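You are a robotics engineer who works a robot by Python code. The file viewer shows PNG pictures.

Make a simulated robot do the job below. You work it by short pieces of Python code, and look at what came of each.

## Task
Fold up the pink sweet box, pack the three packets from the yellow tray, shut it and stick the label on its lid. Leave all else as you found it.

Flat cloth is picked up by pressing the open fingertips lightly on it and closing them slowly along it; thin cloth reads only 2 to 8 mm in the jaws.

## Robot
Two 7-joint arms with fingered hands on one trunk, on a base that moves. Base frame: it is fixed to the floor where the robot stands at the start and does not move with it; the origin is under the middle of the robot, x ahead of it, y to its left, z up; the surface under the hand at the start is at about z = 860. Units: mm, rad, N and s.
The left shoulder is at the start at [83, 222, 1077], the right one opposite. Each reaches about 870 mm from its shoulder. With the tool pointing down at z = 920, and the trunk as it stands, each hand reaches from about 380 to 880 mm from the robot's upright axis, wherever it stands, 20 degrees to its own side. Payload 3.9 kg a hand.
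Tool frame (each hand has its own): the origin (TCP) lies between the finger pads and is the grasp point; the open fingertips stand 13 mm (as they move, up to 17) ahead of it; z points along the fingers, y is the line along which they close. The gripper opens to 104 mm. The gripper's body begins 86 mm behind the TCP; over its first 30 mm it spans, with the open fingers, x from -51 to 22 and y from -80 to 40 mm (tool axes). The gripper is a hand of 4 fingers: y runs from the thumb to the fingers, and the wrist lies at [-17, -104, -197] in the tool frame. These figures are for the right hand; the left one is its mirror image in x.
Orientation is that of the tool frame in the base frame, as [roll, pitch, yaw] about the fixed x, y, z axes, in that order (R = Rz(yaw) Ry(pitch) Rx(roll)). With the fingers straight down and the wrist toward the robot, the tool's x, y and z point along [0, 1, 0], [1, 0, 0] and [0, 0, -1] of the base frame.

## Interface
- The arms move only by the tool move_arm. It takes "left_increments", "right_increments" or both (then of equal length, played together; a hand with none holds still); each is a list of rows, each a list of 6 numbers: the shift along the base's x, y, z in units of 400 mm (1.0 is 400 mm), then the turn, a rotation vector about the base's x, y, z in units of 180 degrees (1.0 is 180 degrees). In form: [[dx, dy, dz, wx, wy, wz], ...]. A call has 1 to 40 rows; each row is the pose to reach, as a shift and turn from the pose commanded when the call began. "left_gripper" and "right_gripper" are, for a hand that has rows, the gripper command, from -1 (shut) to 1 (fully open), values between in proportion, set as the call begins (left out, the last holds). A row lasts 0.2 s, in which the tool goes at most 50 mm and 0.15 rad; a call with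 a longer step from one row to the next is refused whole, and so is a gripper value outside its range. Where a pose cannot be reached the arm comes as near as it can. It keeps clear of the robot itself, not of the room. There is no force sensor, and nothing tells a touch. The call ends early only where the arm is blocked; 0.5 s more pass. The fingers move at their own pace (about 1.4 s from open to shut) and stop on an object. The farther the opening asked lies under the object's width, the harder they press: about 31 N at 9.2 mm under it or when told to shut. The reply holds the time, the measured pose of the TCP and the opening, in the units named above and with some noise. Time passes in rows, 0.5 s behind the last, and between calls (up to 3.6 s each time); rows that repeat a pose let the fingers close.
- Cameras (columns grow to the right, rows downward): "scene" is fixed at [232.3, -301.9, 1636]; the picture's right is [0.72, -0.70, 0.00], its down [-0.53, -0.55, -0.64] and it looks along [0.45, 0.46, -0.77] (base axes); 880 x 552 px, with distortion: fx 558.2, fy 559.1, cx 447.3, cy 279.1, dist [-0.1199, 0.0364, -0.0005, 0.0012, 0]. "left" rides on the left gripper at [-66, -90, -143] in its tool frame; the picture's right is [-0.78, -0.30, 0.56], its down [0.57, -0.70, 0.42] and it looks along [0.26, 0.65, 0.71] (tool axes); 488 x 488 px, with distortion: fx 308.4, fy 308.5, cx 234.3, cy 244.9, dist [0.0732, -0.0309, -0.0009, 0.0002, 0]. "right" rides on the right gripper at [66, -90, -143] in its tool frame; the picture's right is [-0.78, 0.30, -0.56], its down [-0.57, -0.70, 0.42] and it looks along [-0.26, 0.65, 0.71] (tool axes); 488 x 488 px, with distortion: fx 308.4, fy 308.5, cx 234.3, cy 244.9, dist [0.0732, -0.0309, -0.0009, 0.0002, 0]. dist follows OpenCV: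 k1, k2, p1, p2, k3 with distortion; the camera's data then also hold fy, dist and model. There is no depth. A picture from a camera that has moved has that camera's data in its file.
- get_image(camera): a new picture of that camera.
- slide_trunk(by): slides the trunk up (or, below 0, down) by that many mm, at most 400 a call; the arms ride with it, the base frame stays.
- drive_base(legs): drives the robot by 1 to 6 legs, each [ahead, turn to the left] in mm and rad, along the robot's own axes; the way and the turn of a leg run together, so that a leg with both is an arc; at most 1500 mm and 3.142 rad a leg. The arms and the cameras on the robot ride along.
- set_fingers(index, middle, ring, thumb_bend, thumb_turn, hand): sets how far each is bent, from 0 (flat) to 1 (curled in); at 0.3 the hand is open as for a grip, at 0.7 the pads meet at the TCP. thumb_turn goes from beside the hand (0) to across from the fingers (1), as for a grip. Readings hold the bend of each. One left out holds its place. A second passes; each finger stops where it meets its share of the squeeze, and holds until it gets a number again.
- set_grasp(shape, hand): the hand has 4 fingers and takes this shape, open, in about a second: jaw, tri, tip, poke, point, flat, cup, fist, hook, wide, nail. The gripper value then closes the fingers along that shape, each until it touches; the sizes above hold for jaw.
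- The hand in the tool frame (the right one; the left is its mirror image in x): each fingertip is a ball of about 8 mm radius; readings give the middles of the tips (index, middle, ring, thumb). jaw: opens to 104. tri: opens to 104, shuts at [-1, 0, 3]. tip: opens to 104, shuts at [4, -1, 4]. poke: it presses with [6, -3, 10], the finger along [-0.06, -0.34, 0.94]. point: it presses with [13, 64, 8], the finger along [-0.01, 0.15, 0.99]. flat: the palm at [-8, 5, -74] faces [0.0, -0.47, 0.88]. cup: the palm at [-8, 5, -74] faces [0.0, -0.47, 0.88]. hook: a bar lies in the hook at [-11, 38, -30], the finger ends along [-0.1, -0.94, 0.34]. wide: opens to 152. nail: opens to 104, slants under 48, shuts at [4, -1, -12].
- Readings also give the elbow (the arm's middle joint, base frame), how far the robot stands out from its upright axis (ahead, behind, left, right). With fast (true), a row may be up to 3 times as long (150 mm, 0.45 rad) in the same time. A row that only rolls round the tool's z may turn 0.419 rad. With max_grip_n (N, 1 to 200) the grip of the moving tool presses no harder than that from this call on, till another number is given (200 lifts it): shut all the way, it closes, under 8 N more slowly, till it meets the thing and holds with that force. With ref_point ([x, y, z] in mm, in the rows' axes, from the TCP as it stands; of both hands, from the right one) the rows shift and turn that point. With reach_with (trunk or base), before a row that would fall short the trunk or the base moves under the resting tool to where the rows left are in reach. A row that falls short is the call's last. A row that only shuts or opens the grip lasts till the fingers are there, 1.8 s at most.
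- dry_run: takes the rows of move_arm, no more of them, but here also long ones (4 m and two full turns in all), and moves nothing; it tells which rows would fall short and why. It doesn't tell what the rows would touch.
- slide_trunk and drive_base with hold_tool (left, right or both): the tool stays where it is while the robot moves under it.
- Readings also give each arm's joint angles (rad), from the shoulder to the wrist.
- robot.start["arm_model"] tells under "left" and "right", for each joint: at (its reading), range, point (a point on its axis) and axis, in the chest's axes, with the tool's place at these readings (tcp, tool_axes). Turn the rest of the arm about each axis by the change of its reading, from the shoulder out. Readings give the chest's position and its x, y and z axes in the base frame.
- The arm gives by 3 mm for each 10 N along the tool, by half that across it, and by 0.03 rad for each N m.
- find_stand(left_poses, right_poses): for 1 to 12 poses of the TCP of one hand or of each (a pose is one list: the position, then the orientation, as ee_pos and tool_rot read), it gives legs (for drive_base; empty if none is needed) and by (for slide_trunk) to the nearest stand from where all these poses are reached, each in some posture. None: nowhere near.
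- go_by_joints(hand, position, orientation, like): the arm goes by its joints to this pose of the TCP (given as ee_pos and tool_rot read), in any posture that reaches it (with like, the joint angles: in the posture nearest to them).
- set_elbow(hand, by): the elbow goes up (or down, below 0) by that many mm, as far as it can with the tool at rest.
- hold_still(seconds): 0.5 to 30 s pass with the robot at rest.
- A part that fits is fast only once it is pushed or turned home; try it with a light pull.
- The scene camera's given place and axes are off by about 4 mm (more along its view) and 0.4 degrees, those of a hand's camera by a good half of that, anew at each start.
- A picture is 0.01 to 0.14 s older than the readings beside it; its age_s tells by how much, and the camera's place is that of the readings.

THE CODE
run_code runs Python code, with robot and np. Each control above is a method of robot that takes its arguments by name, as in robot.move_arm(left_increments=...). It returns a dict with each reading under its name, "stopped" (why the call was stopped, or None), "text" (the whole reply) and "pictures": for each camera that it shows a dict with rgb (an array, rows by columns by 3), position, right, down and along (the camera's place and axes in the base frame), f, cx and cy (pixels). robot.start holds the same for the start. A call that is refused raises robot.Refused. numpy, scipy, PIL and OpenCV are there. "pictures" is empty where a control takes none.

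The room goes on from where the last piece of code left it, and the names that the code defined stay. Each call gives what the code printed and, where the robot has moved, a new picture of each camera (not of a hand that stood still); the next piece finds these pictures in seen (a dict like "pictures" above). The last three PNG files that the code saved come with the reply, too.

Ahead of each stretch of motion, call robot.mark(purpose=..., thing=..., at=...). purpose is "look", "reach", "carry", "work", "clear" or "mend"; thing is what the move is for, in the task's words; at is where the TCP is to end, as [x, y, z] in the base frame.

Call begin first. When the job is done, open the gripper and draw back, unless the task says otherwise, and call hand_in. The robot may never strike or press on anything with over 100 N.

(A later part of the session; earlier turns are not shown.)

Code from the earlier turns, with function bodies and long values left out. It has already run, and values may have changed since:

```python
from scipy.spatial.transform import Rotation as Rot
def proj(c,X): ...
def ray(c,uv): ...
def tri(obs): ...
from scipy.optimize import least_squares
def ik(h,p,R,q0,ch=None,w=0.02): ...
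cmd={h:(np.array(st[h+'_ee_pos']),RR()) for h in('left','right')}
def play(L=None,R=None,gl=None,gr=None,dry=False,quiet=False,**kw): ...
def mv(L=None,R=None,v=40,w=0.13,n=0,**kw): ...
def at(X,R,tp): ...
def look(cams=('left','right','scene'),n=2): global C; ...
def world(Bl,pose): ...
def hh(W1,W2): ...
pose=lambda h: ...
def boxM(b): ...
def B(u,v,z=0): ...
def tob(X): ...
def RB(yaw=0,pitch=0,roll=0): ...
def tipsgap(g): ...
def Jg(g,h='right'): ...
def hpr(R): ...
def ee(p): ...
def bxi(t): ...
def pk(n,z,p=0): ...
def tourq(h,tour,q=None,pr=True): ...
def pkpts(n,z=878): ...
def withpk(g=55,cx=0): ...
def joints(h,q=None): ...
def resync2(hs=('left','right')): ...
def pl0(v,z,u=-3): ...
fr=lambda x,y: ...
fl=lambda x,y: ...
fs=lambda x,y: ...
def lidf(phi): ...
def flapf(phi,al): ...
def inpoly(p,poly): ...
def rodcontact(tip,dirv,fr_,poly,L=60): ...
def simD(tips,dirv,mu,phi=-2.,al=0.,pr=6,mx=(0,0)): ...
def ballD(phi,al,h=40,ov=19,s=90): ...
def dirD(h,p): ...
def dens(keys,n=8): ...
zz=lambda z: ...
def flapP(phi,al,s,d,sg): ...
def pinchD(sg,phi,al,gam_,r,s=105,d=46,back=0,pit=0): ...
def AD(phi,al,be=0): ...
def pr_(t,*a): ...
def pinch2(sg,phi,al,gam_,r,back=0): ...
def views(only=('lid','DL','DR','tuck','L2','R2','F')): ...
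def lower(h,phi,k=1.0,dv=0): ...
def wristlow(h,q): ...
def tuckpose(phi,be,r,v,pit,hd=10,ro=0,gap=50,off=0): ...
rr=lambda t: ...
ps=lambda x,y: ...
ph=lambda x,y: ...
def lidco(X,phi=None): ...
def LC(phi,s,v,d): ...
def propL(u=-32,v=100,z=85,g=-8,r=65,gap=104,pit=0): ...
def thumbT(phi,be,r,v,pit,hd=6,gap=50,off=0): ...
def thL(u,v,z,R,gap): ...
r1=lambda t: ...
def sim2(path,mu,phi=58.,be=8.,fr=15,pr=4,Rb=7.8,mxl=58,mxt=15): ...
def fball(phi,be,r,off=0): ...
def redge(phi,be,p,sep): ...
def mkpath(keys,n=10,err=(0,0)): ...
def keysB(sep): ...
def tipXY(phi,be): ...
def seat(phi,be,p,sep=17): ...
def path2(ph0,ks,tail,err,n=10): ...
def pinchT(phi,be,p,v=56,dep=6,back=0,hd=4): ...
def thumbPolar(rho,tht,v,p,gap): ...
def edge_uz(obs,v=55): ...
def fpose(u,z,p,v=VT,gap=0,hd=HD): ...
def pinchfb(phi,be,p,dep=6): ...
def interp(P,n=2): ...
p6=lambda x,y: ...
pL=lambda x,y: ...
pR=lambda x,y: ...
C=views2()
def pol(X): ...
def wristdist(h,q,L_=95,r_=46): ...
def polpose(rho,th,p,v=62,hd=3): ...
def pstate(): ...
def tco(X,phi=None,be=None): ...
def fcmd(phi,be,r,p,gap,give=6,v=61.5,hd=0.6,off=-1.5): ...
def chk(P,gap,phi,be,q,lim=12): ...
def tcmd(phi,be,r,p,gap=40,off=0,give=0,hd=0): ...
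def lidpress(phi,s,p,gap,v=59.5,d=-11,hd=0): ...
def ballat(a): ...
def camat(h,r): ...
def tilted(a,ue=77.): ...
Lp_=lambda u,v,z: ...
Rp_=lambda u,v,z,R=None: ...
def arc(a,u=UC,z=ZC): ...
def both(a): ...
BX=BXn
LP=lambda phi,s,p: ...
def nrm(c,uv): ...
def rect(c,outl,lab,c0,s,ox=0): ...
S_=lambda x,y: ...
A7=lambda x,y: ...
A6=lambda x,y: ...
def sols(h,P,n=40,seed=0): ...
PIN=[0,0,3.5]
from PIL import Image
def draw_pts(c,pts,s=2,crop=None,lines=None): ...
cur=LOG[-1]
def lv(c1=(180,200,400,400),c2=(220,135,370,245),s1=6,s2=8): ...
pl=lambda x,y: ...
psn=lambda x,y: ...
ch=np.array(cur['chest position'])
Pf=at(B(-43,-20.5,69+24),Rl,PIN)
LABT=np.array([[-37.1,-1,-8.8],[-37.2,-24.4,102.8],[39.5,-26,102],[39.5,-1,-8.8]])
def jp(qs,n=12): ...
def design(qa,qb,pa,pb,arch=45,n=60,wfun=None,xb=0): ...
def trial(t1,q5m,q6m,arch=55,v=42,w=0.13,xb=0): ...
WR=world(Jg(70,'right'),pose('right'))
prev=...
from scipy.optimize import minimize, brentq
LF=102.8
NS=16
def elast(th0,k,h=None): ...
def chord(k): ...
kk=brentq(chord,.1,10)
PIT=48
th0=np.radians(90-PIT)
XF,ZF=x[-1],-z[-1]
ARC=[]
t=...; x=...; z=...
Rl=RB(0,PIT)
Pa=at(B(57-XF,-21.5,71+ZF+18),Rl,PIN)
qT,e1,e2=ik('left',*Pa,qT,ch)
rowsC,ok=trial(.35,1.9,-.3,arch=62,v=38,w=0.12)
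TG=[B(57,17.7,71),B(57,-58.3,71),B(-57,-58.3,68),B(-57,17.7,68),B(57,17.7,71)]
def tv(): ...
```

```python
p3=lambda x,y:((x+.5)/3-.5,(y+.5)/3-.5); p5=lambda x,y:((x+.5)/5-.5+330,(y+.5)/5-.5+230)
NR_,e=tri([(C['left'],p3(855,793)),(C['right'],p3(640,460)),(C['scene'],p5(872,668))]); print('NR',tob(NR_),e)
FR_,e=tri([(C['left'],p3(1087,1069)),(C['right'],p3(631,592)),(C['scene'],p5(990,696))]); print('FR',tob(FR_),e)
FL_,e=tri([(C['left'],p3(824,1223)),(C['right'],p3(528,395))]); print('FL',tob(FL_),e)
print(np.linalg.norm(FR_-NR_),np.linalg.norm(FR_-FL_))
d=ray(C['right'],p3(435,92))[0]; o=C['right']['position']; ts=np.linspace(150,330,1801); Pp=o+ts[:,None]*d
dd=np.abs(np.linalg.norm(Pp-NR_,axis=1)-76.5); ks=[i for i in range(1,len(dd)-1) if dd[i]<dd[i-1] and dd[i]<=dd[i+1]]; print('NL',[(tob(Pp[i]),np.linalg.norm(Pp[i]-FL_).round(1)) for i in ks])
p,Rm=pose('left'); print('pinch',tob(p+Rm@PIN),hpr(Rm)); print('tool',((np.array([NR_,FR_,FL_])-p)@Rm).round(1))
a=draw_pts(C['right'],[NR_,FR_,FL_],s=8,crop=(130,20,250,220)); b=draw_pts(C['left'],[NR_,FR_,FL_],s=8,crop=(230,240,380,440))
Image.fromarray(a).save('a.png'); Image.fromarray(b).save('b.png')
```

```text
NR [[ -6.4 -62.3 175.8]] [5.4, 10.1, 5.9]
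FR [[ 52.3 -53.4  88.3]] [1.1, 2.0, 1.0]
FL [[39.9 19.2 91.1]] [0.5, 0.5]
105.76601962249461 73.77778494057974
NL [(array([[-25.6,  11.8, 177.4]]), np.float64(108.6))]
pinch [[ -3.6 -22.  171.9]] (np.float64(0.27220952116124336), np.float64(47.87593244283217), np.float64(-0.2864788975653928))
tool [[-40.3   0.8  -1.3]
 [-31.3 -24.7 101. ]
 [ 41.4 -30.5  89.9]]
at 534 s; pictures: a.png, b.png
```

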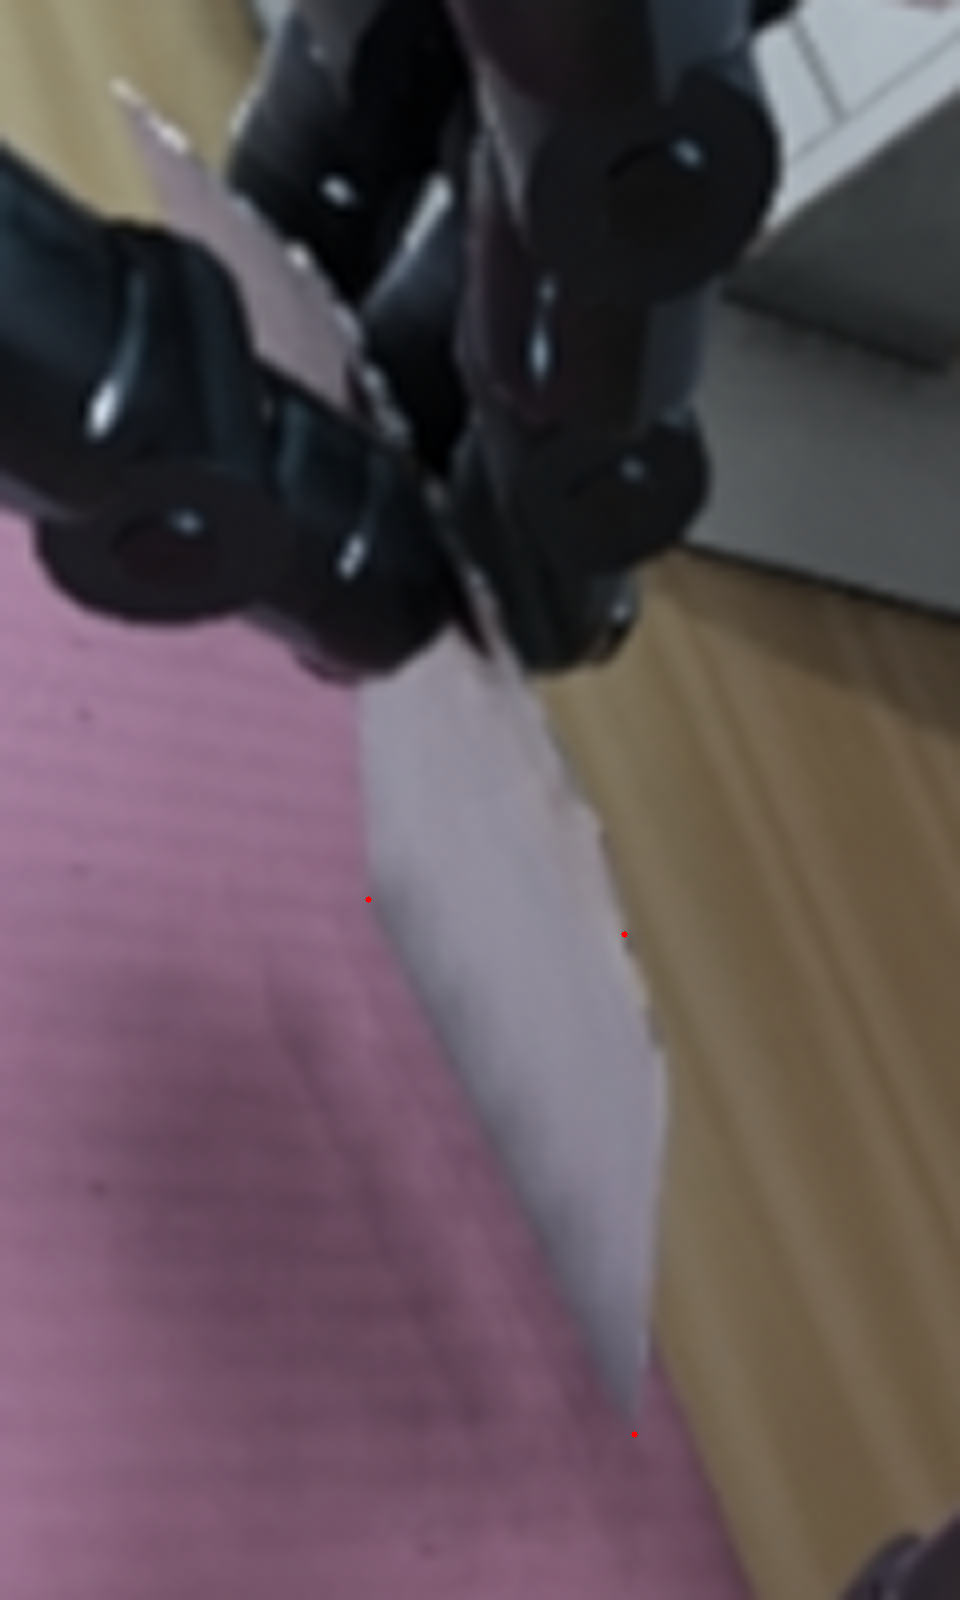

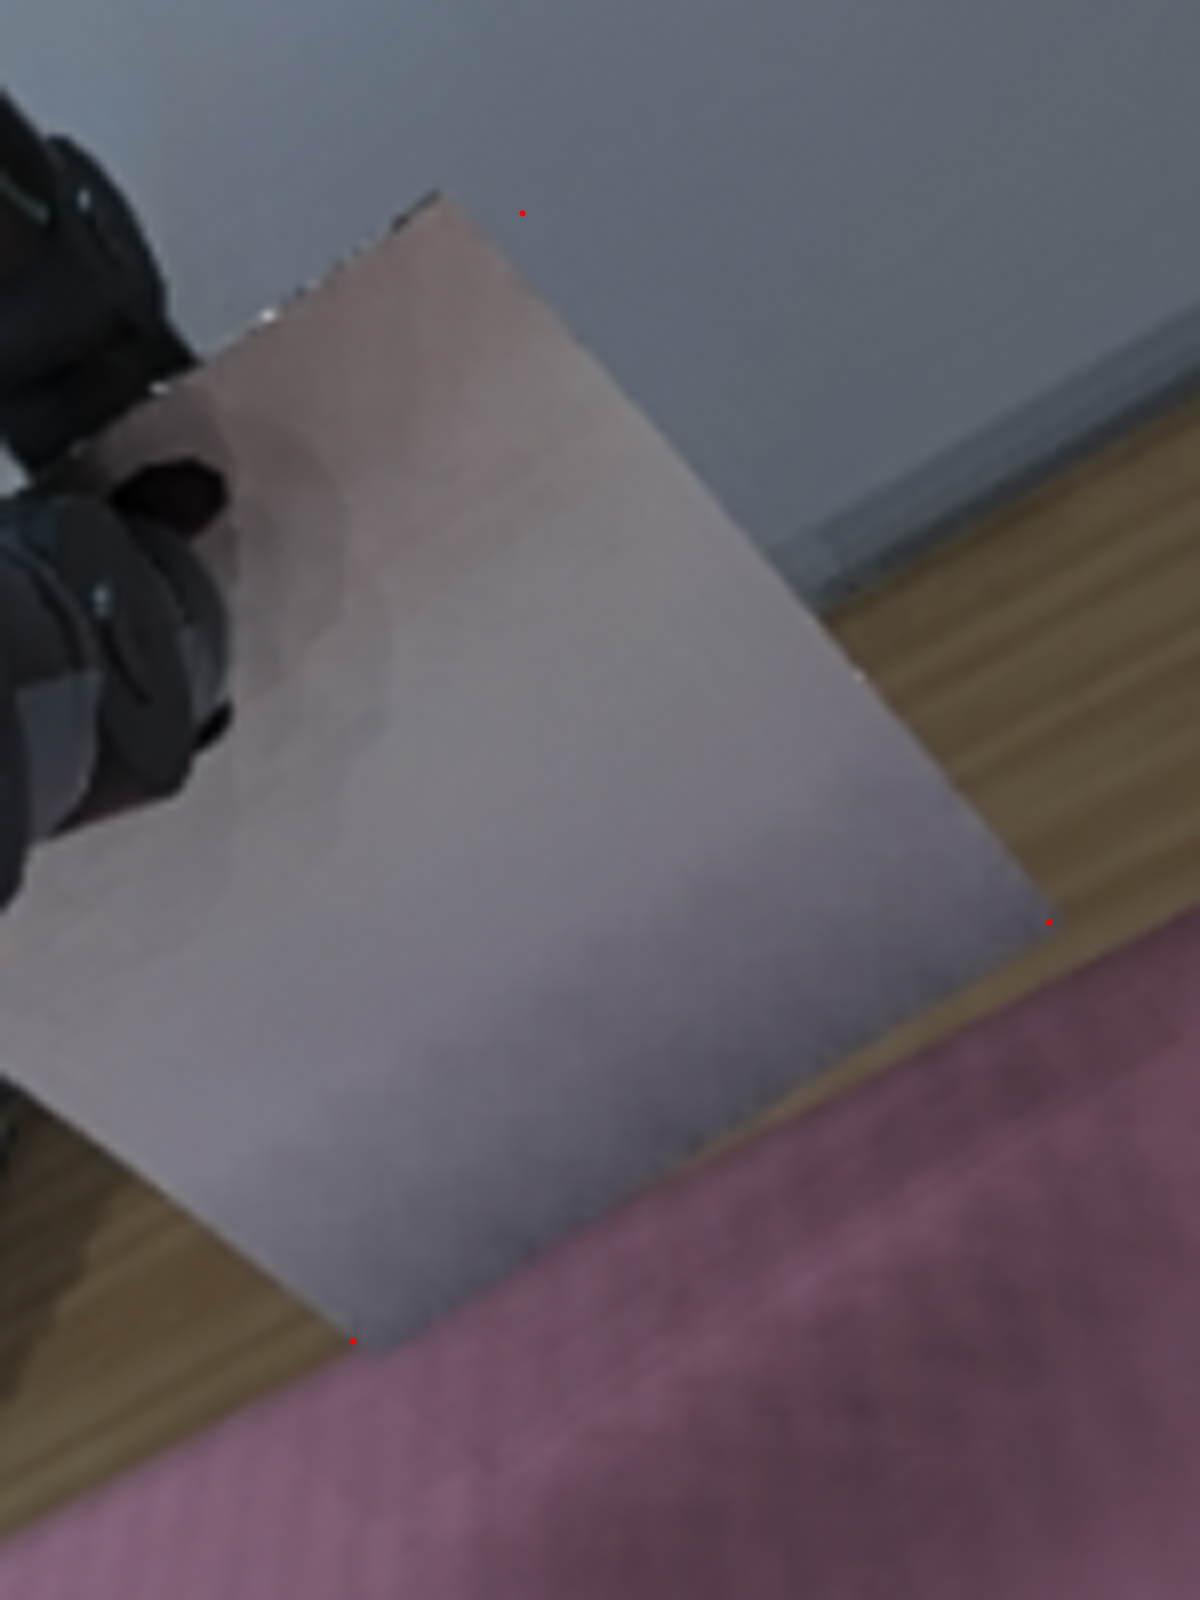

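```python
cl=lambda x,y:((x+.5)/8-.5+230,(y+.5)/8-.5+240); cr=lambda x,y:((x+.5)/8-.5+130,(y+.5)/8-.5+20)
LW,LLn=76.5,114.3
def lab(par,s,w):
    "s along length from the near edge, w to the left; box frame -> base"
    u,v,z,yaw,pit,rol,bend=par
    ss=np.linspace(0,LLn,60); t=np.clip((ss-11)/(LLn-11),0,1); th=np.radians(bend)*(1-(1-t)**3)
    ds=ss[1]; x=np.r_[0,np.cumsum(ds*np.cos((th[1:]+th[:-1])/2))]; zz=np.r_[0,np.cumsum(-ds*np.sin((th[1:]+th[:-1])/2))]
    s=np.atleast_1d(s)*1.0; w=np.atleast_1d(w)*1.0; s,w=np.broadcast_arrays(s,w)
    Pl=np.stack([np.interp(s,ss,x),w,np.interp(s,ss,zz)],1)
    Rm=Rot.from_euler('ZYX',[yaw,pit,rol],degrees=True).as_matrix()
    M,t0=boxM(BX); return (Pl@Rm.T+[u,v,z])@M.T+t0
CN=dict(NR=(0,-LW/2),NL=(0,LW/2),FR=(LLn,-LW/2),FL=(LLn,LW/2))
ED=dict(R=(np.linspace(0,LLn,200),-LW/2),L=(np.linspace(0,LLn,200),LW/2),N=(0,np.linspace(-LW/2,LW/2,200)),F=(LLn,np.linspace(-LW/2,LW/2,200)))
obs=[('left','NR',cl(443,190)),('left','FR',cl(1067,915)),('left','FL',cl(378,1362)),('left','R',cl(640,410)),('left','R',cl(860,678)),('left','L',cl(0,1075)),('left','L',cl(200,1225)),('left','N',cl(265,318)),('left','N',cl(160,388)),
 ('right','NL',cr(116,82)),('right','FR',cr(632,1422)),('right','FL',cr(367,870)),('right','R',cr(665,1080)),('right','N',cr(298,257)),('right','N',cr(478,580)),('right','F',cr(500,1130)),('scene','NR',p5(872,668)),('scene','FR',p5(990,696))]
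def resl(par,obs):
    o=[]
    for c,k,uv in obs:
        if k in CN: o+=list(proj(C[c],lab(par,*CN[k]))[0]-uv)
        else: o.append(np.linalg.norm(proj(C[c],lab(par,*ED[k]))-uv,axis=1).min())
    return np.array(o)
s=least_squares(resl,[-12,-22,180,3,42,0,15],args=(obs,),diff_step=1e-3,x_scale=1); parL=s.x; print(parL.round(1),resl(parL,obs).round(1))
for k in CN: print(k,tob(lab(parL,*CN[k])),((lab(parL,*CN[k])-p)@Rm).round(1))
outl=[lab(parL,*ED[k]) for k in ED]
a=draw_pts(C['right'],[],s=8,crop=(130,20,250,220),lines=outl); b=draw_pts(C['left'],[],s=8,crop=(230,240,380,440),lines=outl)
Image.fromarray(np.hstack([a,b])[::1,:1990]).save('a.png')
```

```text
[-16.9 -22.3 180.    6.3  40.4  -2.   21.1] [ 0.3 -0.8 -2.  -0.6 -1.9  0.8  0.1  0.1  1.1  1.3  0.2  0.7  5.3 -4.4
  1.6  1.9  0.5  5.1  1.4  3.   3.8  1.7  0.8  0.4  0.7 -1. ]
NR [[-11.9 -60.2 181. ]] [[-38.3   1.   -8.8]]
NL [[-22.   15.6 179. ]] [[ 37.6  -6.8 -14.9]]
FR [[ 53.4 -54.   88.5]] [[-31.9 -23.8 101.7]]
FL [[43.3 21.8 86.5]] [[ 44.  -31.5  95.5]]
at 534 s; pictures: a.png
```

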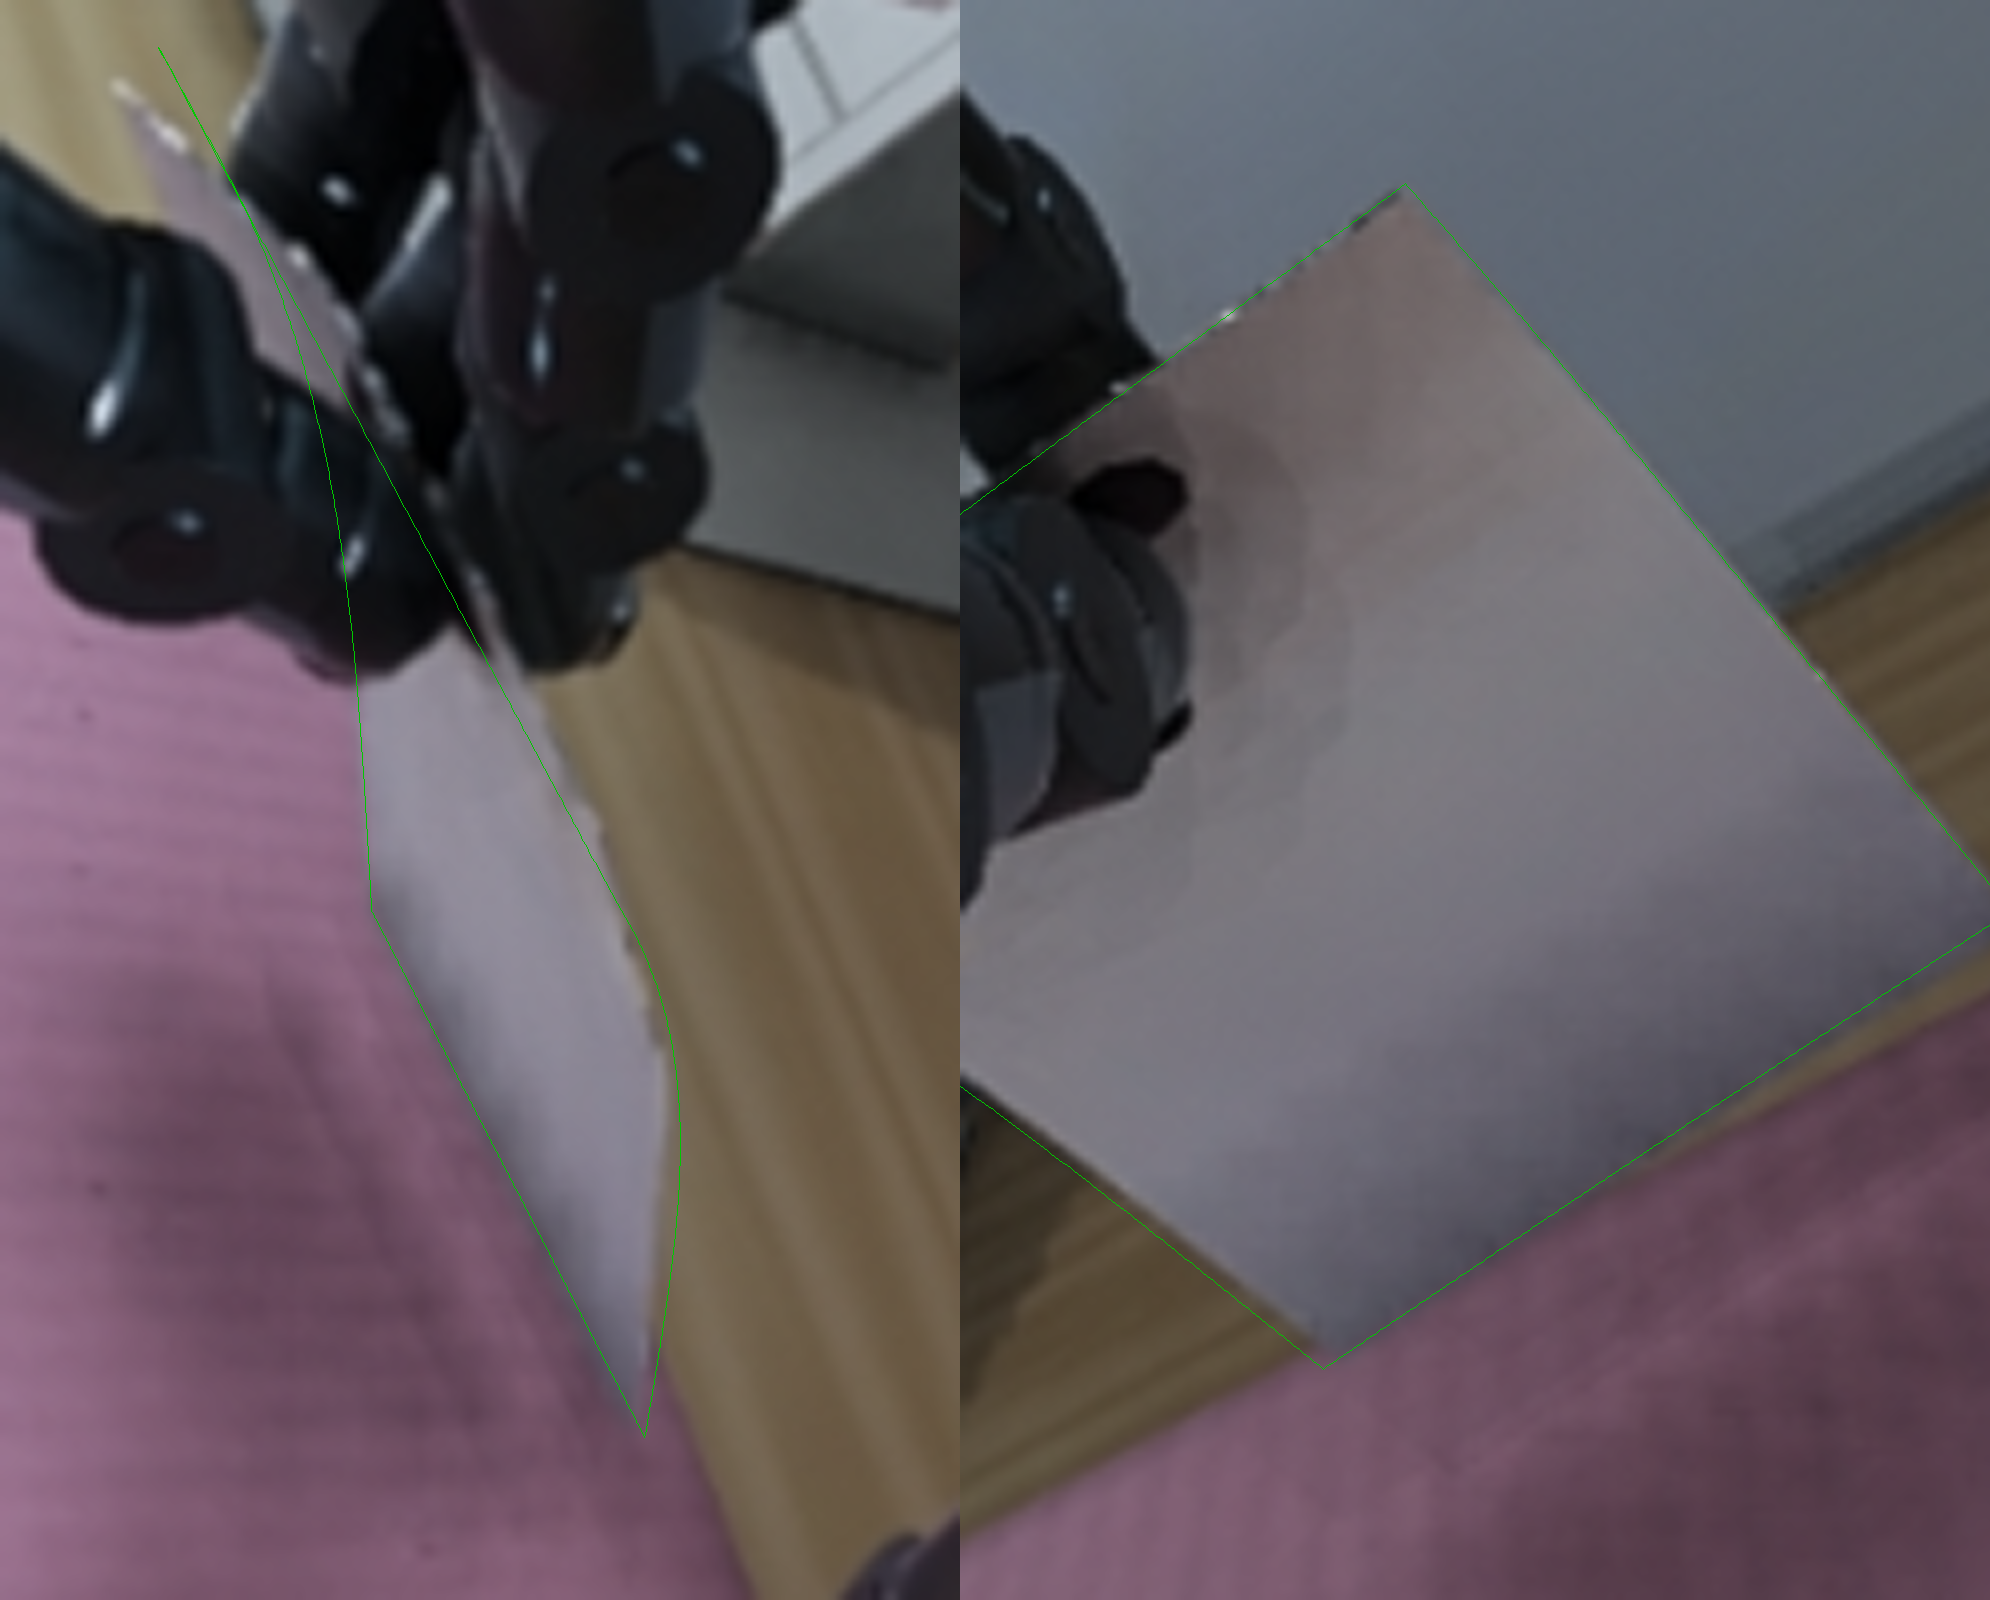

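```python
Rl=RB(-7.5,PIT)
pc=tob(cmd['left'][0]+cmd['left'][1]@PIN)[0]; pm=tob(p+Rm@PIN)[0]; off=pc-pm; print(off)
Pb=at(B(*(np.array([5.7,-19.5,161.0])+off)),Rl,PIN)
robot.mark(purpose='carry',thing='label',at=[float(v) for v in Pb[0]])
mv(L=[Pb],n=3)
look(n=3)
def tv2(cl_=(200,230,420,440),cr_=(40,20,250,240)):
    LID=[B(76,103,71),B(76,-103,71),B(-72,-103,68),B(-72,103,68),B(76,103,71)]
    Image.fromarray(draw_pts(C['left'],[],s=7,crop=cl_,lines=[TG,LID])).save('a.png')
    Image.fromarray(draw_pts(C['right'],[],s=7,crop=cr_,lines=[TG,LID])).save('b.png')
tv2(); p,Rm=pose('left'); print('pinch',tob(p+Rm@PIN),hpr(Rm))
```

```text
[-1.2  0.5 -1. ]
t 535.6 stopped None chest [-138.3, -0.0, 1139.0]
left [545.1, -54.5, 1027.8] err [-1.5 -0.4  3.1] [-0.002  0.001  0.005] gap 0.5 jaw q [1.4, 0.73, -1.58, 1.75, -0.14, -1.15, 1.91]
    tips [[-7.1, 4.9, 4.7], [11.5, 3.7, 3.8], [28.8, -0.3, 0.0], [-0.2, -7.9, 1.8]] bend [0.71, 0.71, 0.72, 0.68, 1.0]
    base [[550.7, -62.6, 1028.3], [552.1, -44.0, 1028.0], [549.4, -26.0, 1027.5], [541.2, -54.1, 1020.7]]
pinch [[  3.  -19.4 163.1]] (np.float64(-7.233537595052548), np.float64(47.933228222345235), np.float64(-0.11459155902616475))
at 536 s; pictures: scene, left, a.png, b.png
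```

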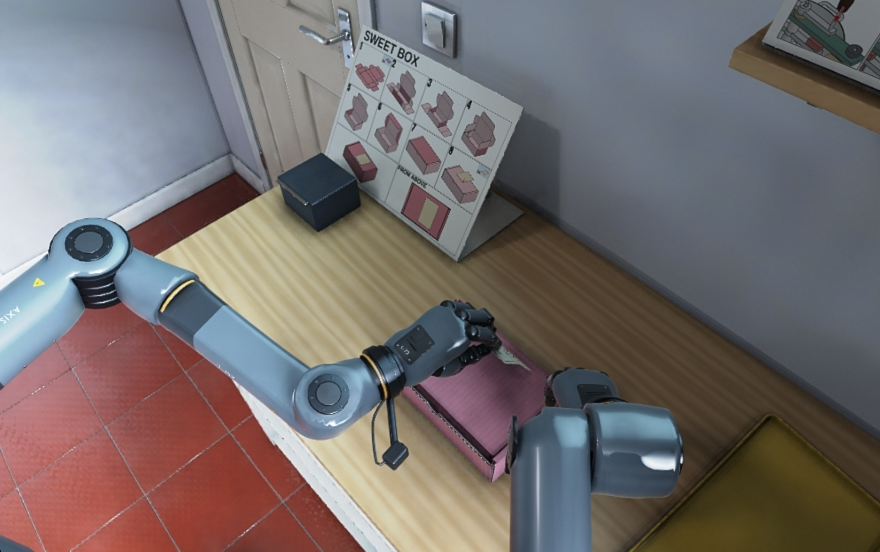

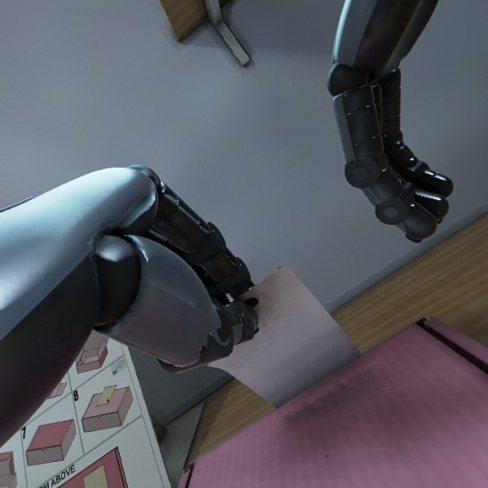

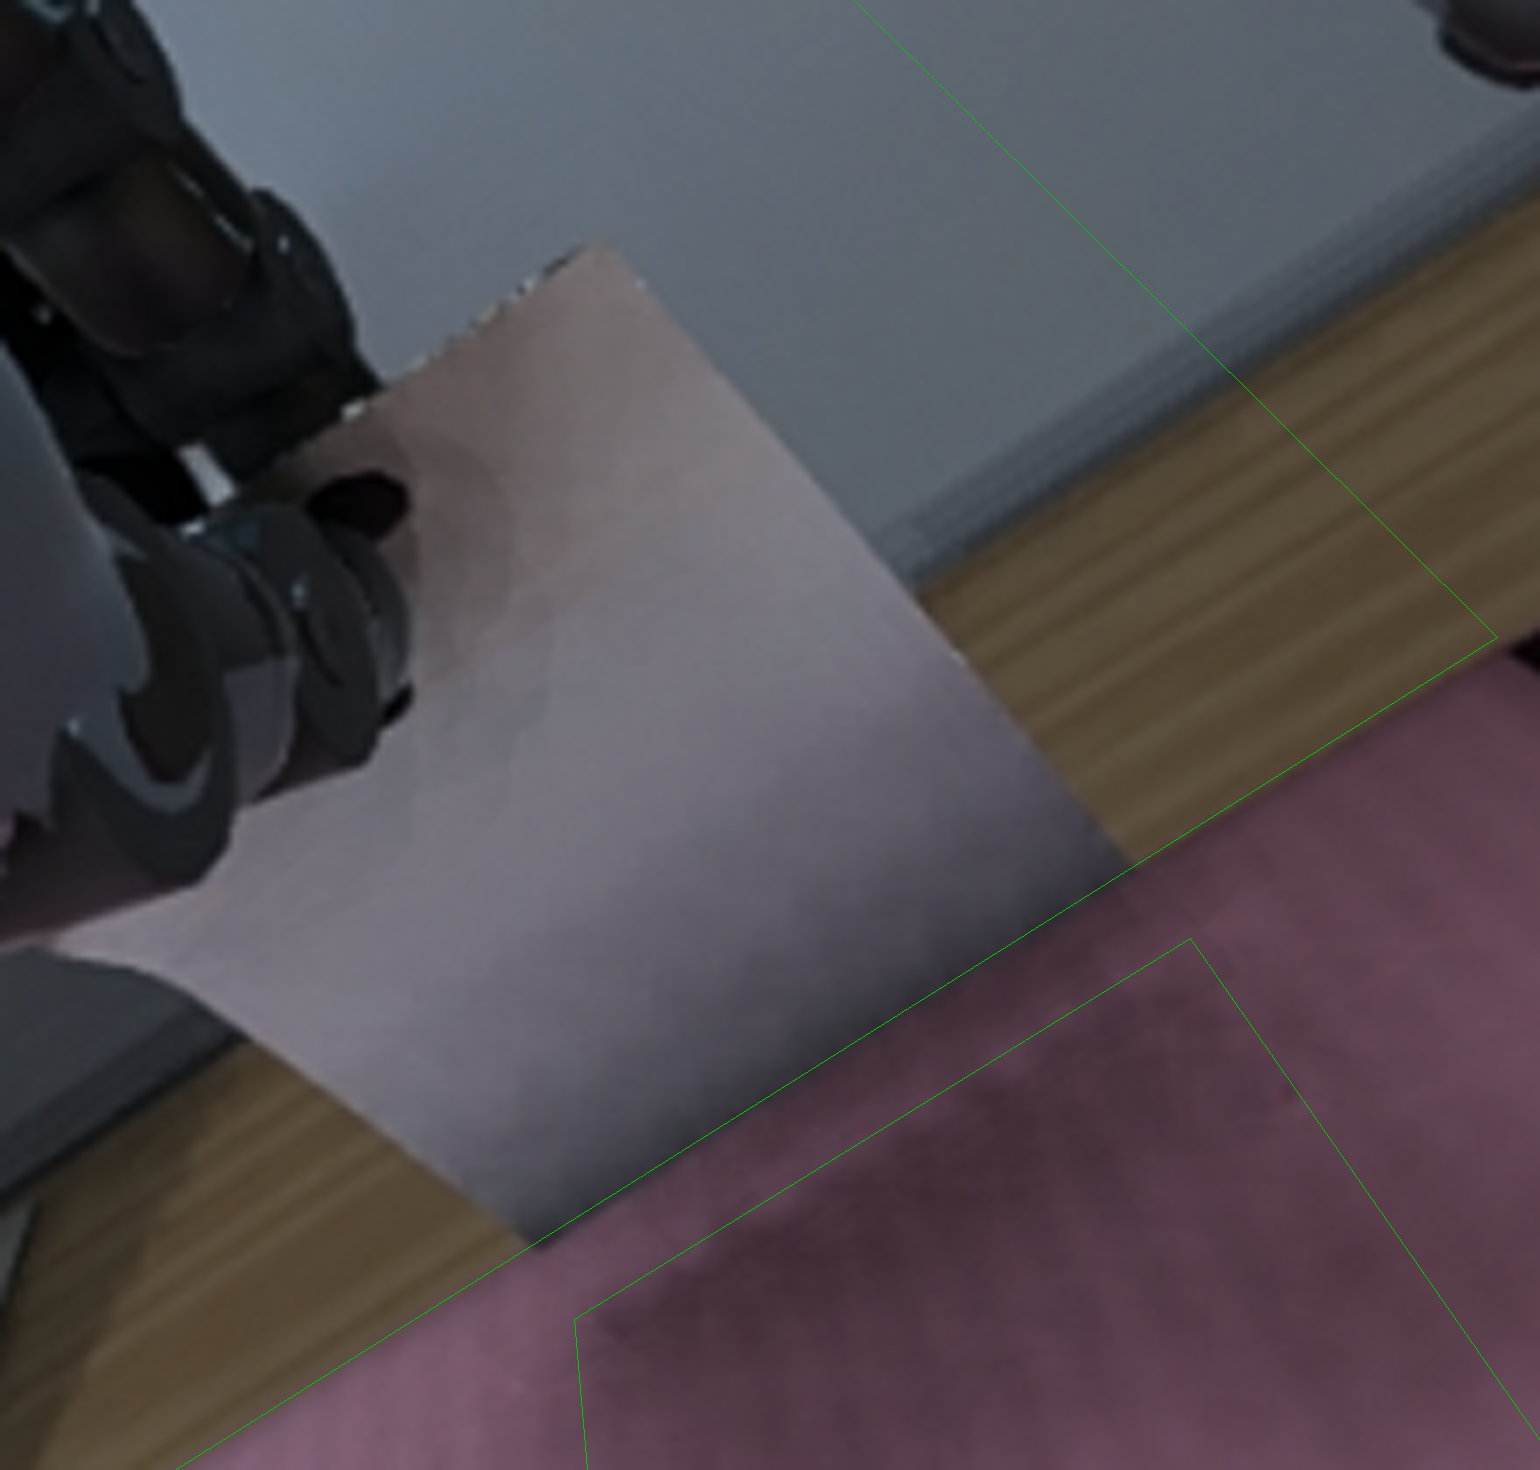

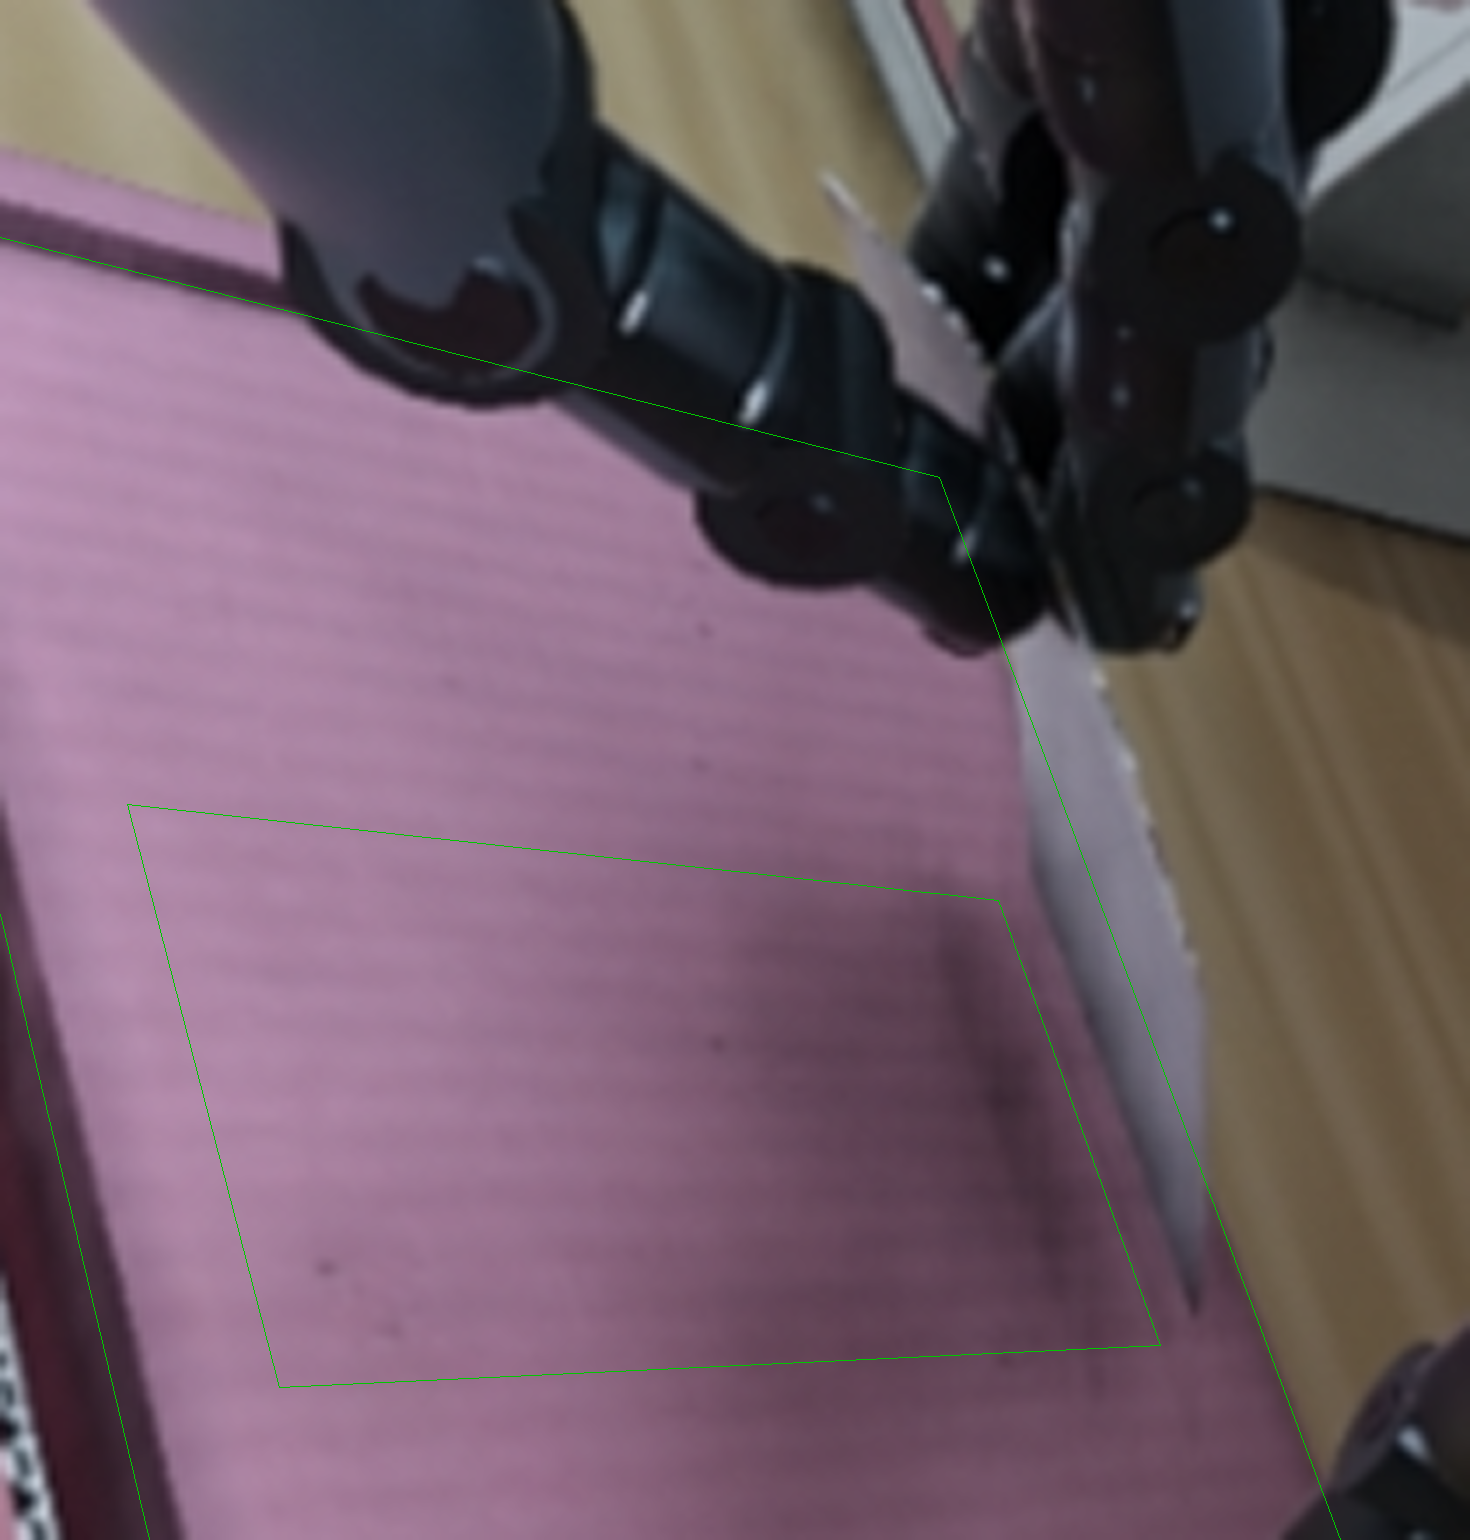

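```python
cl=lambda x,y:((x+.5)/7-.5+200,(y+.5)/7-.5+230); cr=lambda x,y:((x+.5)/7-.5+40,(y+.5)/7-.5+20)
FR_,e=tri([(C['left'],cl(1137,868)),(C['right'],cr(1196,1320))]); print('FR',tob(FR_),e)
FL_,e=tri([(C['left'],cl(540,1250)),(C['right'],cr(1034,885))]); print('FL',tob(FL_),e)
print(np.linalg.norm(FR_-FL_))
# right hand options for pressing the far end
Lf=at(B(57-96,-21.5,69+27),Rl,PIN); WLf=world(Jg(0,'left'),Lf)
qr=np.array(cur['right_joint angles'])
for hd,pt,g in[(45,-3,70),(45,-5,70),(30,-5,70),(20,-5,70),(45,0,0),(30,0,0),(20,0,0),(10,0,0),(20,-10,0),(0,-10,0)]:
    Rr=RB(hd,pt); tp=tipsgap(g)[1]
    Pr=at(B(40,-20,70+9),Rr,tp); q,e1,e2=ik('right',*Pr,qr,ch)
    Wr=world(Jg(g,'right'),Pr)
    print(hd,pt,g,q.round(2),round(e1,1),hh(WLf,Wr),tob(tipsgap(g)@Rr.T+Pr[0]).tolist(),joints('right',q)[1][[3,5]].round().tolist())
ql,_,_=ik('left',*Lf,np.array(cur['left_joint angles']),ch); print(ql.round(2),joints('left',ql)[1][[3,5]].round(),wristlow('left',ql))
```

```text
FR [[ 58.5 -58.4  78.7]] [0.2, 0.2]
FL [[60.1 17.  76.8]] [0.6, 0.6]
75.45403417243672
45 -3 70 [ 1.27  0.85 -1.09  1.5   1.39 -1.04  0.15] 0.0 ('index1', 'thumb0', 21.2) [[24.9, -4.9, 79.0], [40.0, -20.0, 79.0], [56.0, -35.7, 83.0], [-29.5, -73.9, 87.0]] [[203.0, -361.0, 1128.0], [489.0, -155.0, 1151.0]]
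45 -5 70 [ 1.29  0.83 -1.1   1.47  1.41 -1.08  0.14] 0.0 ('index1', 'thumb0', 21.3) [[24.9, -4.9, 79.0], [40.0, -20.0, 79.0], [56.1, -35.6, 83.0], [-29.2, -73.7, 90.0]] [[208.0, -354.0, 1132.0], [495.0, -150.0, 1156.0]]
30 -5 70 [ 1.28  0.82 -1.12  1.55  1.21 -1.12  0.53] 0.0 ('index1', 'thumb1', 0.2) [[29.3, -1.5, 79.0], [40.0, -20.0, 79.0], [51.5, -39.2, 83.0], [-40.8, -53.9, 90.0]] [[208.0, -353.0, 1127.0], [474.0, -124.0, 1156.0]]
20 -5 70 [ 1.28  0.79 -1.13  1.58  1.09 -1.19  0.76] 0.0 ('index1', 'thumb1', -14.5) [[32.7, 0.1, 79.0], [40.0, -20.0, 79.0], [48.0, -40.9, 83.0], [-45.4, -39.4, 90.0]] [[211.0, -346.0, 1123.0], [464.0, -103.0, 1156.0]]
45 0 0 [ 1.29  0.75 -1.1   1.38  1.37 -0.98  0.12] 0.0 ('middle2', 'thumb1', 19.0) [[27.3, -7.3, 79.0], [40.0, -20.0, 79.0], [53.4, -33.4, 83.0], [20.9, -23.5, 80.0]] [[216.0, -335.0, 1123.0], [508.0, -138.0, 1141.0]]
30 0 0 [ 1.27  0.74 -1.12  1.45  1.13 -1.02  0.52] 0.0 ('middle2', 'thumb1', 11.4) [[31.0, -4.4, 79.0], [40.0, -20.0, 79.0], [49.5, -36.5, 83.0], [20.6, -18.5, 80.0]] [[215.0, -335.0, 1117.0], [490.0, -115.0, 1141.0]]
20 0 0 [ 1.26  0.72 -1.13  1.46  1.   -1.09  0.74] 0.0 ('middle2', 'thumb1', 8.4) [[33.8, -3.1, 79.0], [40.0, -20.0, 79.0], [46.5, -37.9, 83.0], [21.2, -15.1, 80.0]] [[217.0, -329.0, 1112.0], [481.0, -98.0, 1141.0]]
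10 0 0 [ 1.27  0.68 -1.14  1.46  0.9  -1.18  0.95] 0.0 ('middle2', 'thumb1', 7.8) [[36.9, -2.3, 79.0], [40.0, -20.0, 79.0], [43.3, -38.7, 83.0], [22.3, -11.9, 80.0]] [[220.0, -319.0, 1110.0], [475.0, -79.0, 1141.0]]
20 -10 0 [ 1.4   0.63 -1.19  1.26  1.23 -1.19  0.62] 0.0 ('middle2', 'thumb1', 17.1) [[33.8, -3.1, 79.0], [40.0, -20.0, 79.0], [47.2, -37.6, 82.9], [21.6, -15.0, 82.8]] [[232.0, -294.0, 1138.0], [516.0, -86.0, 1158.0]]
0 -10 0 [ 1.41  0.58 -1.22  1.24  1.11 -1.3   1.01] 0.0 ('middle2', 'thumb1', 19.7) [[40.0, -2.0, 79.0], [40.0, -20.0, 79.0], [40.7, -39.0, 82.9], [24.4, -9.0, 82.8]] [[235.0, -280.0, 1137.0], [510.0, -61.0, 1158.0]]
[ 1.3   0.7  -1.66  1.8  -0.29 -1.26  1.99] [[ 219.  321. 1105.]
 [ 293.   -4. 1014.]] (np.float64(54.8), array([ 293.,   -4., 1014.]))
at 536 s; pictures: none, as the robot has not moved
```

```python
HX=np.array([(92.6,54.5),(85,57.2),(80,64.6),(72,73.8),(64,80.8),(56,86.2),(48,90.4),(40,93.6),(34,95.4),(30,96.3),(26,97.2)])
def lp(h,R_=None,off=(-0.8,0,-2.0)):
    x=np.interp(-h,-HX[:,0],HX[:,1]); v=np.interp(-h,[-85,-30],[-19.2,-21.0])
    return at(B(*(np.array([58-x,v,70.5+h])+off)),Rl if R_ is None else R_,PIN)
rowsA=[lp(h) for h in (88,83,77,70,62,54,46)]
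print([tob(p_+R_@PIN)[0].tolist() for p_,R_ in [cmd['left']]+rowsA])
robot.mark(purpose='carry',thing='label',at=[float(v) for v in rowsA[-1][0]])
play(L=rowsA)
look(n=3); tv2(cl_=(170,200,420,440),cr_=(20,20,250,240)); p,Rm=pose('left'); print('pinch',tob(p+Rm@PIN),hpr(Rm))
Image.fromarray(draw_pts(C['scene'],[],s=7,crop=(380,280,580,480),lines=[TG])).save('s.png')
```

```text
[[4.5, -19.0, 160.0], [1.1, -19.2, 156.5], [-3.0, -19.3, 151.5], [-10.8, -19.5, 145.5], [-18.3, -19.7, 138.5], [-25.0, -20.0, 130.5], [-30.1, -20.2, 122.5], [-34.0, -20.5, 114.5]]
t 537.4 stopped None chest [-137.7, -0.6, 1141.0]
left [508.2, -55.6, 980.3] err [ 0.1 -1.1  1.1] [-0.002 -0.004  0.003] gap 0.3 jaw q [1.34, 0.71, -1.65, 1.82, -0.25, -1.25, 1.98]
    tips [[-7.4, 4.4, 2.9], [11.5, 3.7, 3.8], [29.3, -1.9, 0.2], [-0.2, -7.9, 1.8]] bend [0.71, 0.71, 0.72, 0.68, 1.0]
    base [[512.1, -63.7, 981.7], [515.2, -45.1, 980.5], [511.7, -26.5, 978.7], [504.3, -55.2, 973.2]]
pinch [[-33.8 -21.6 115.6]] (np.float64(-7.348129154078699), np.float64(48.219707119910666), np.float64(-0.057295779513088736))
at 537 s; pictures: scene, left, a.png, b.png, s.png
```

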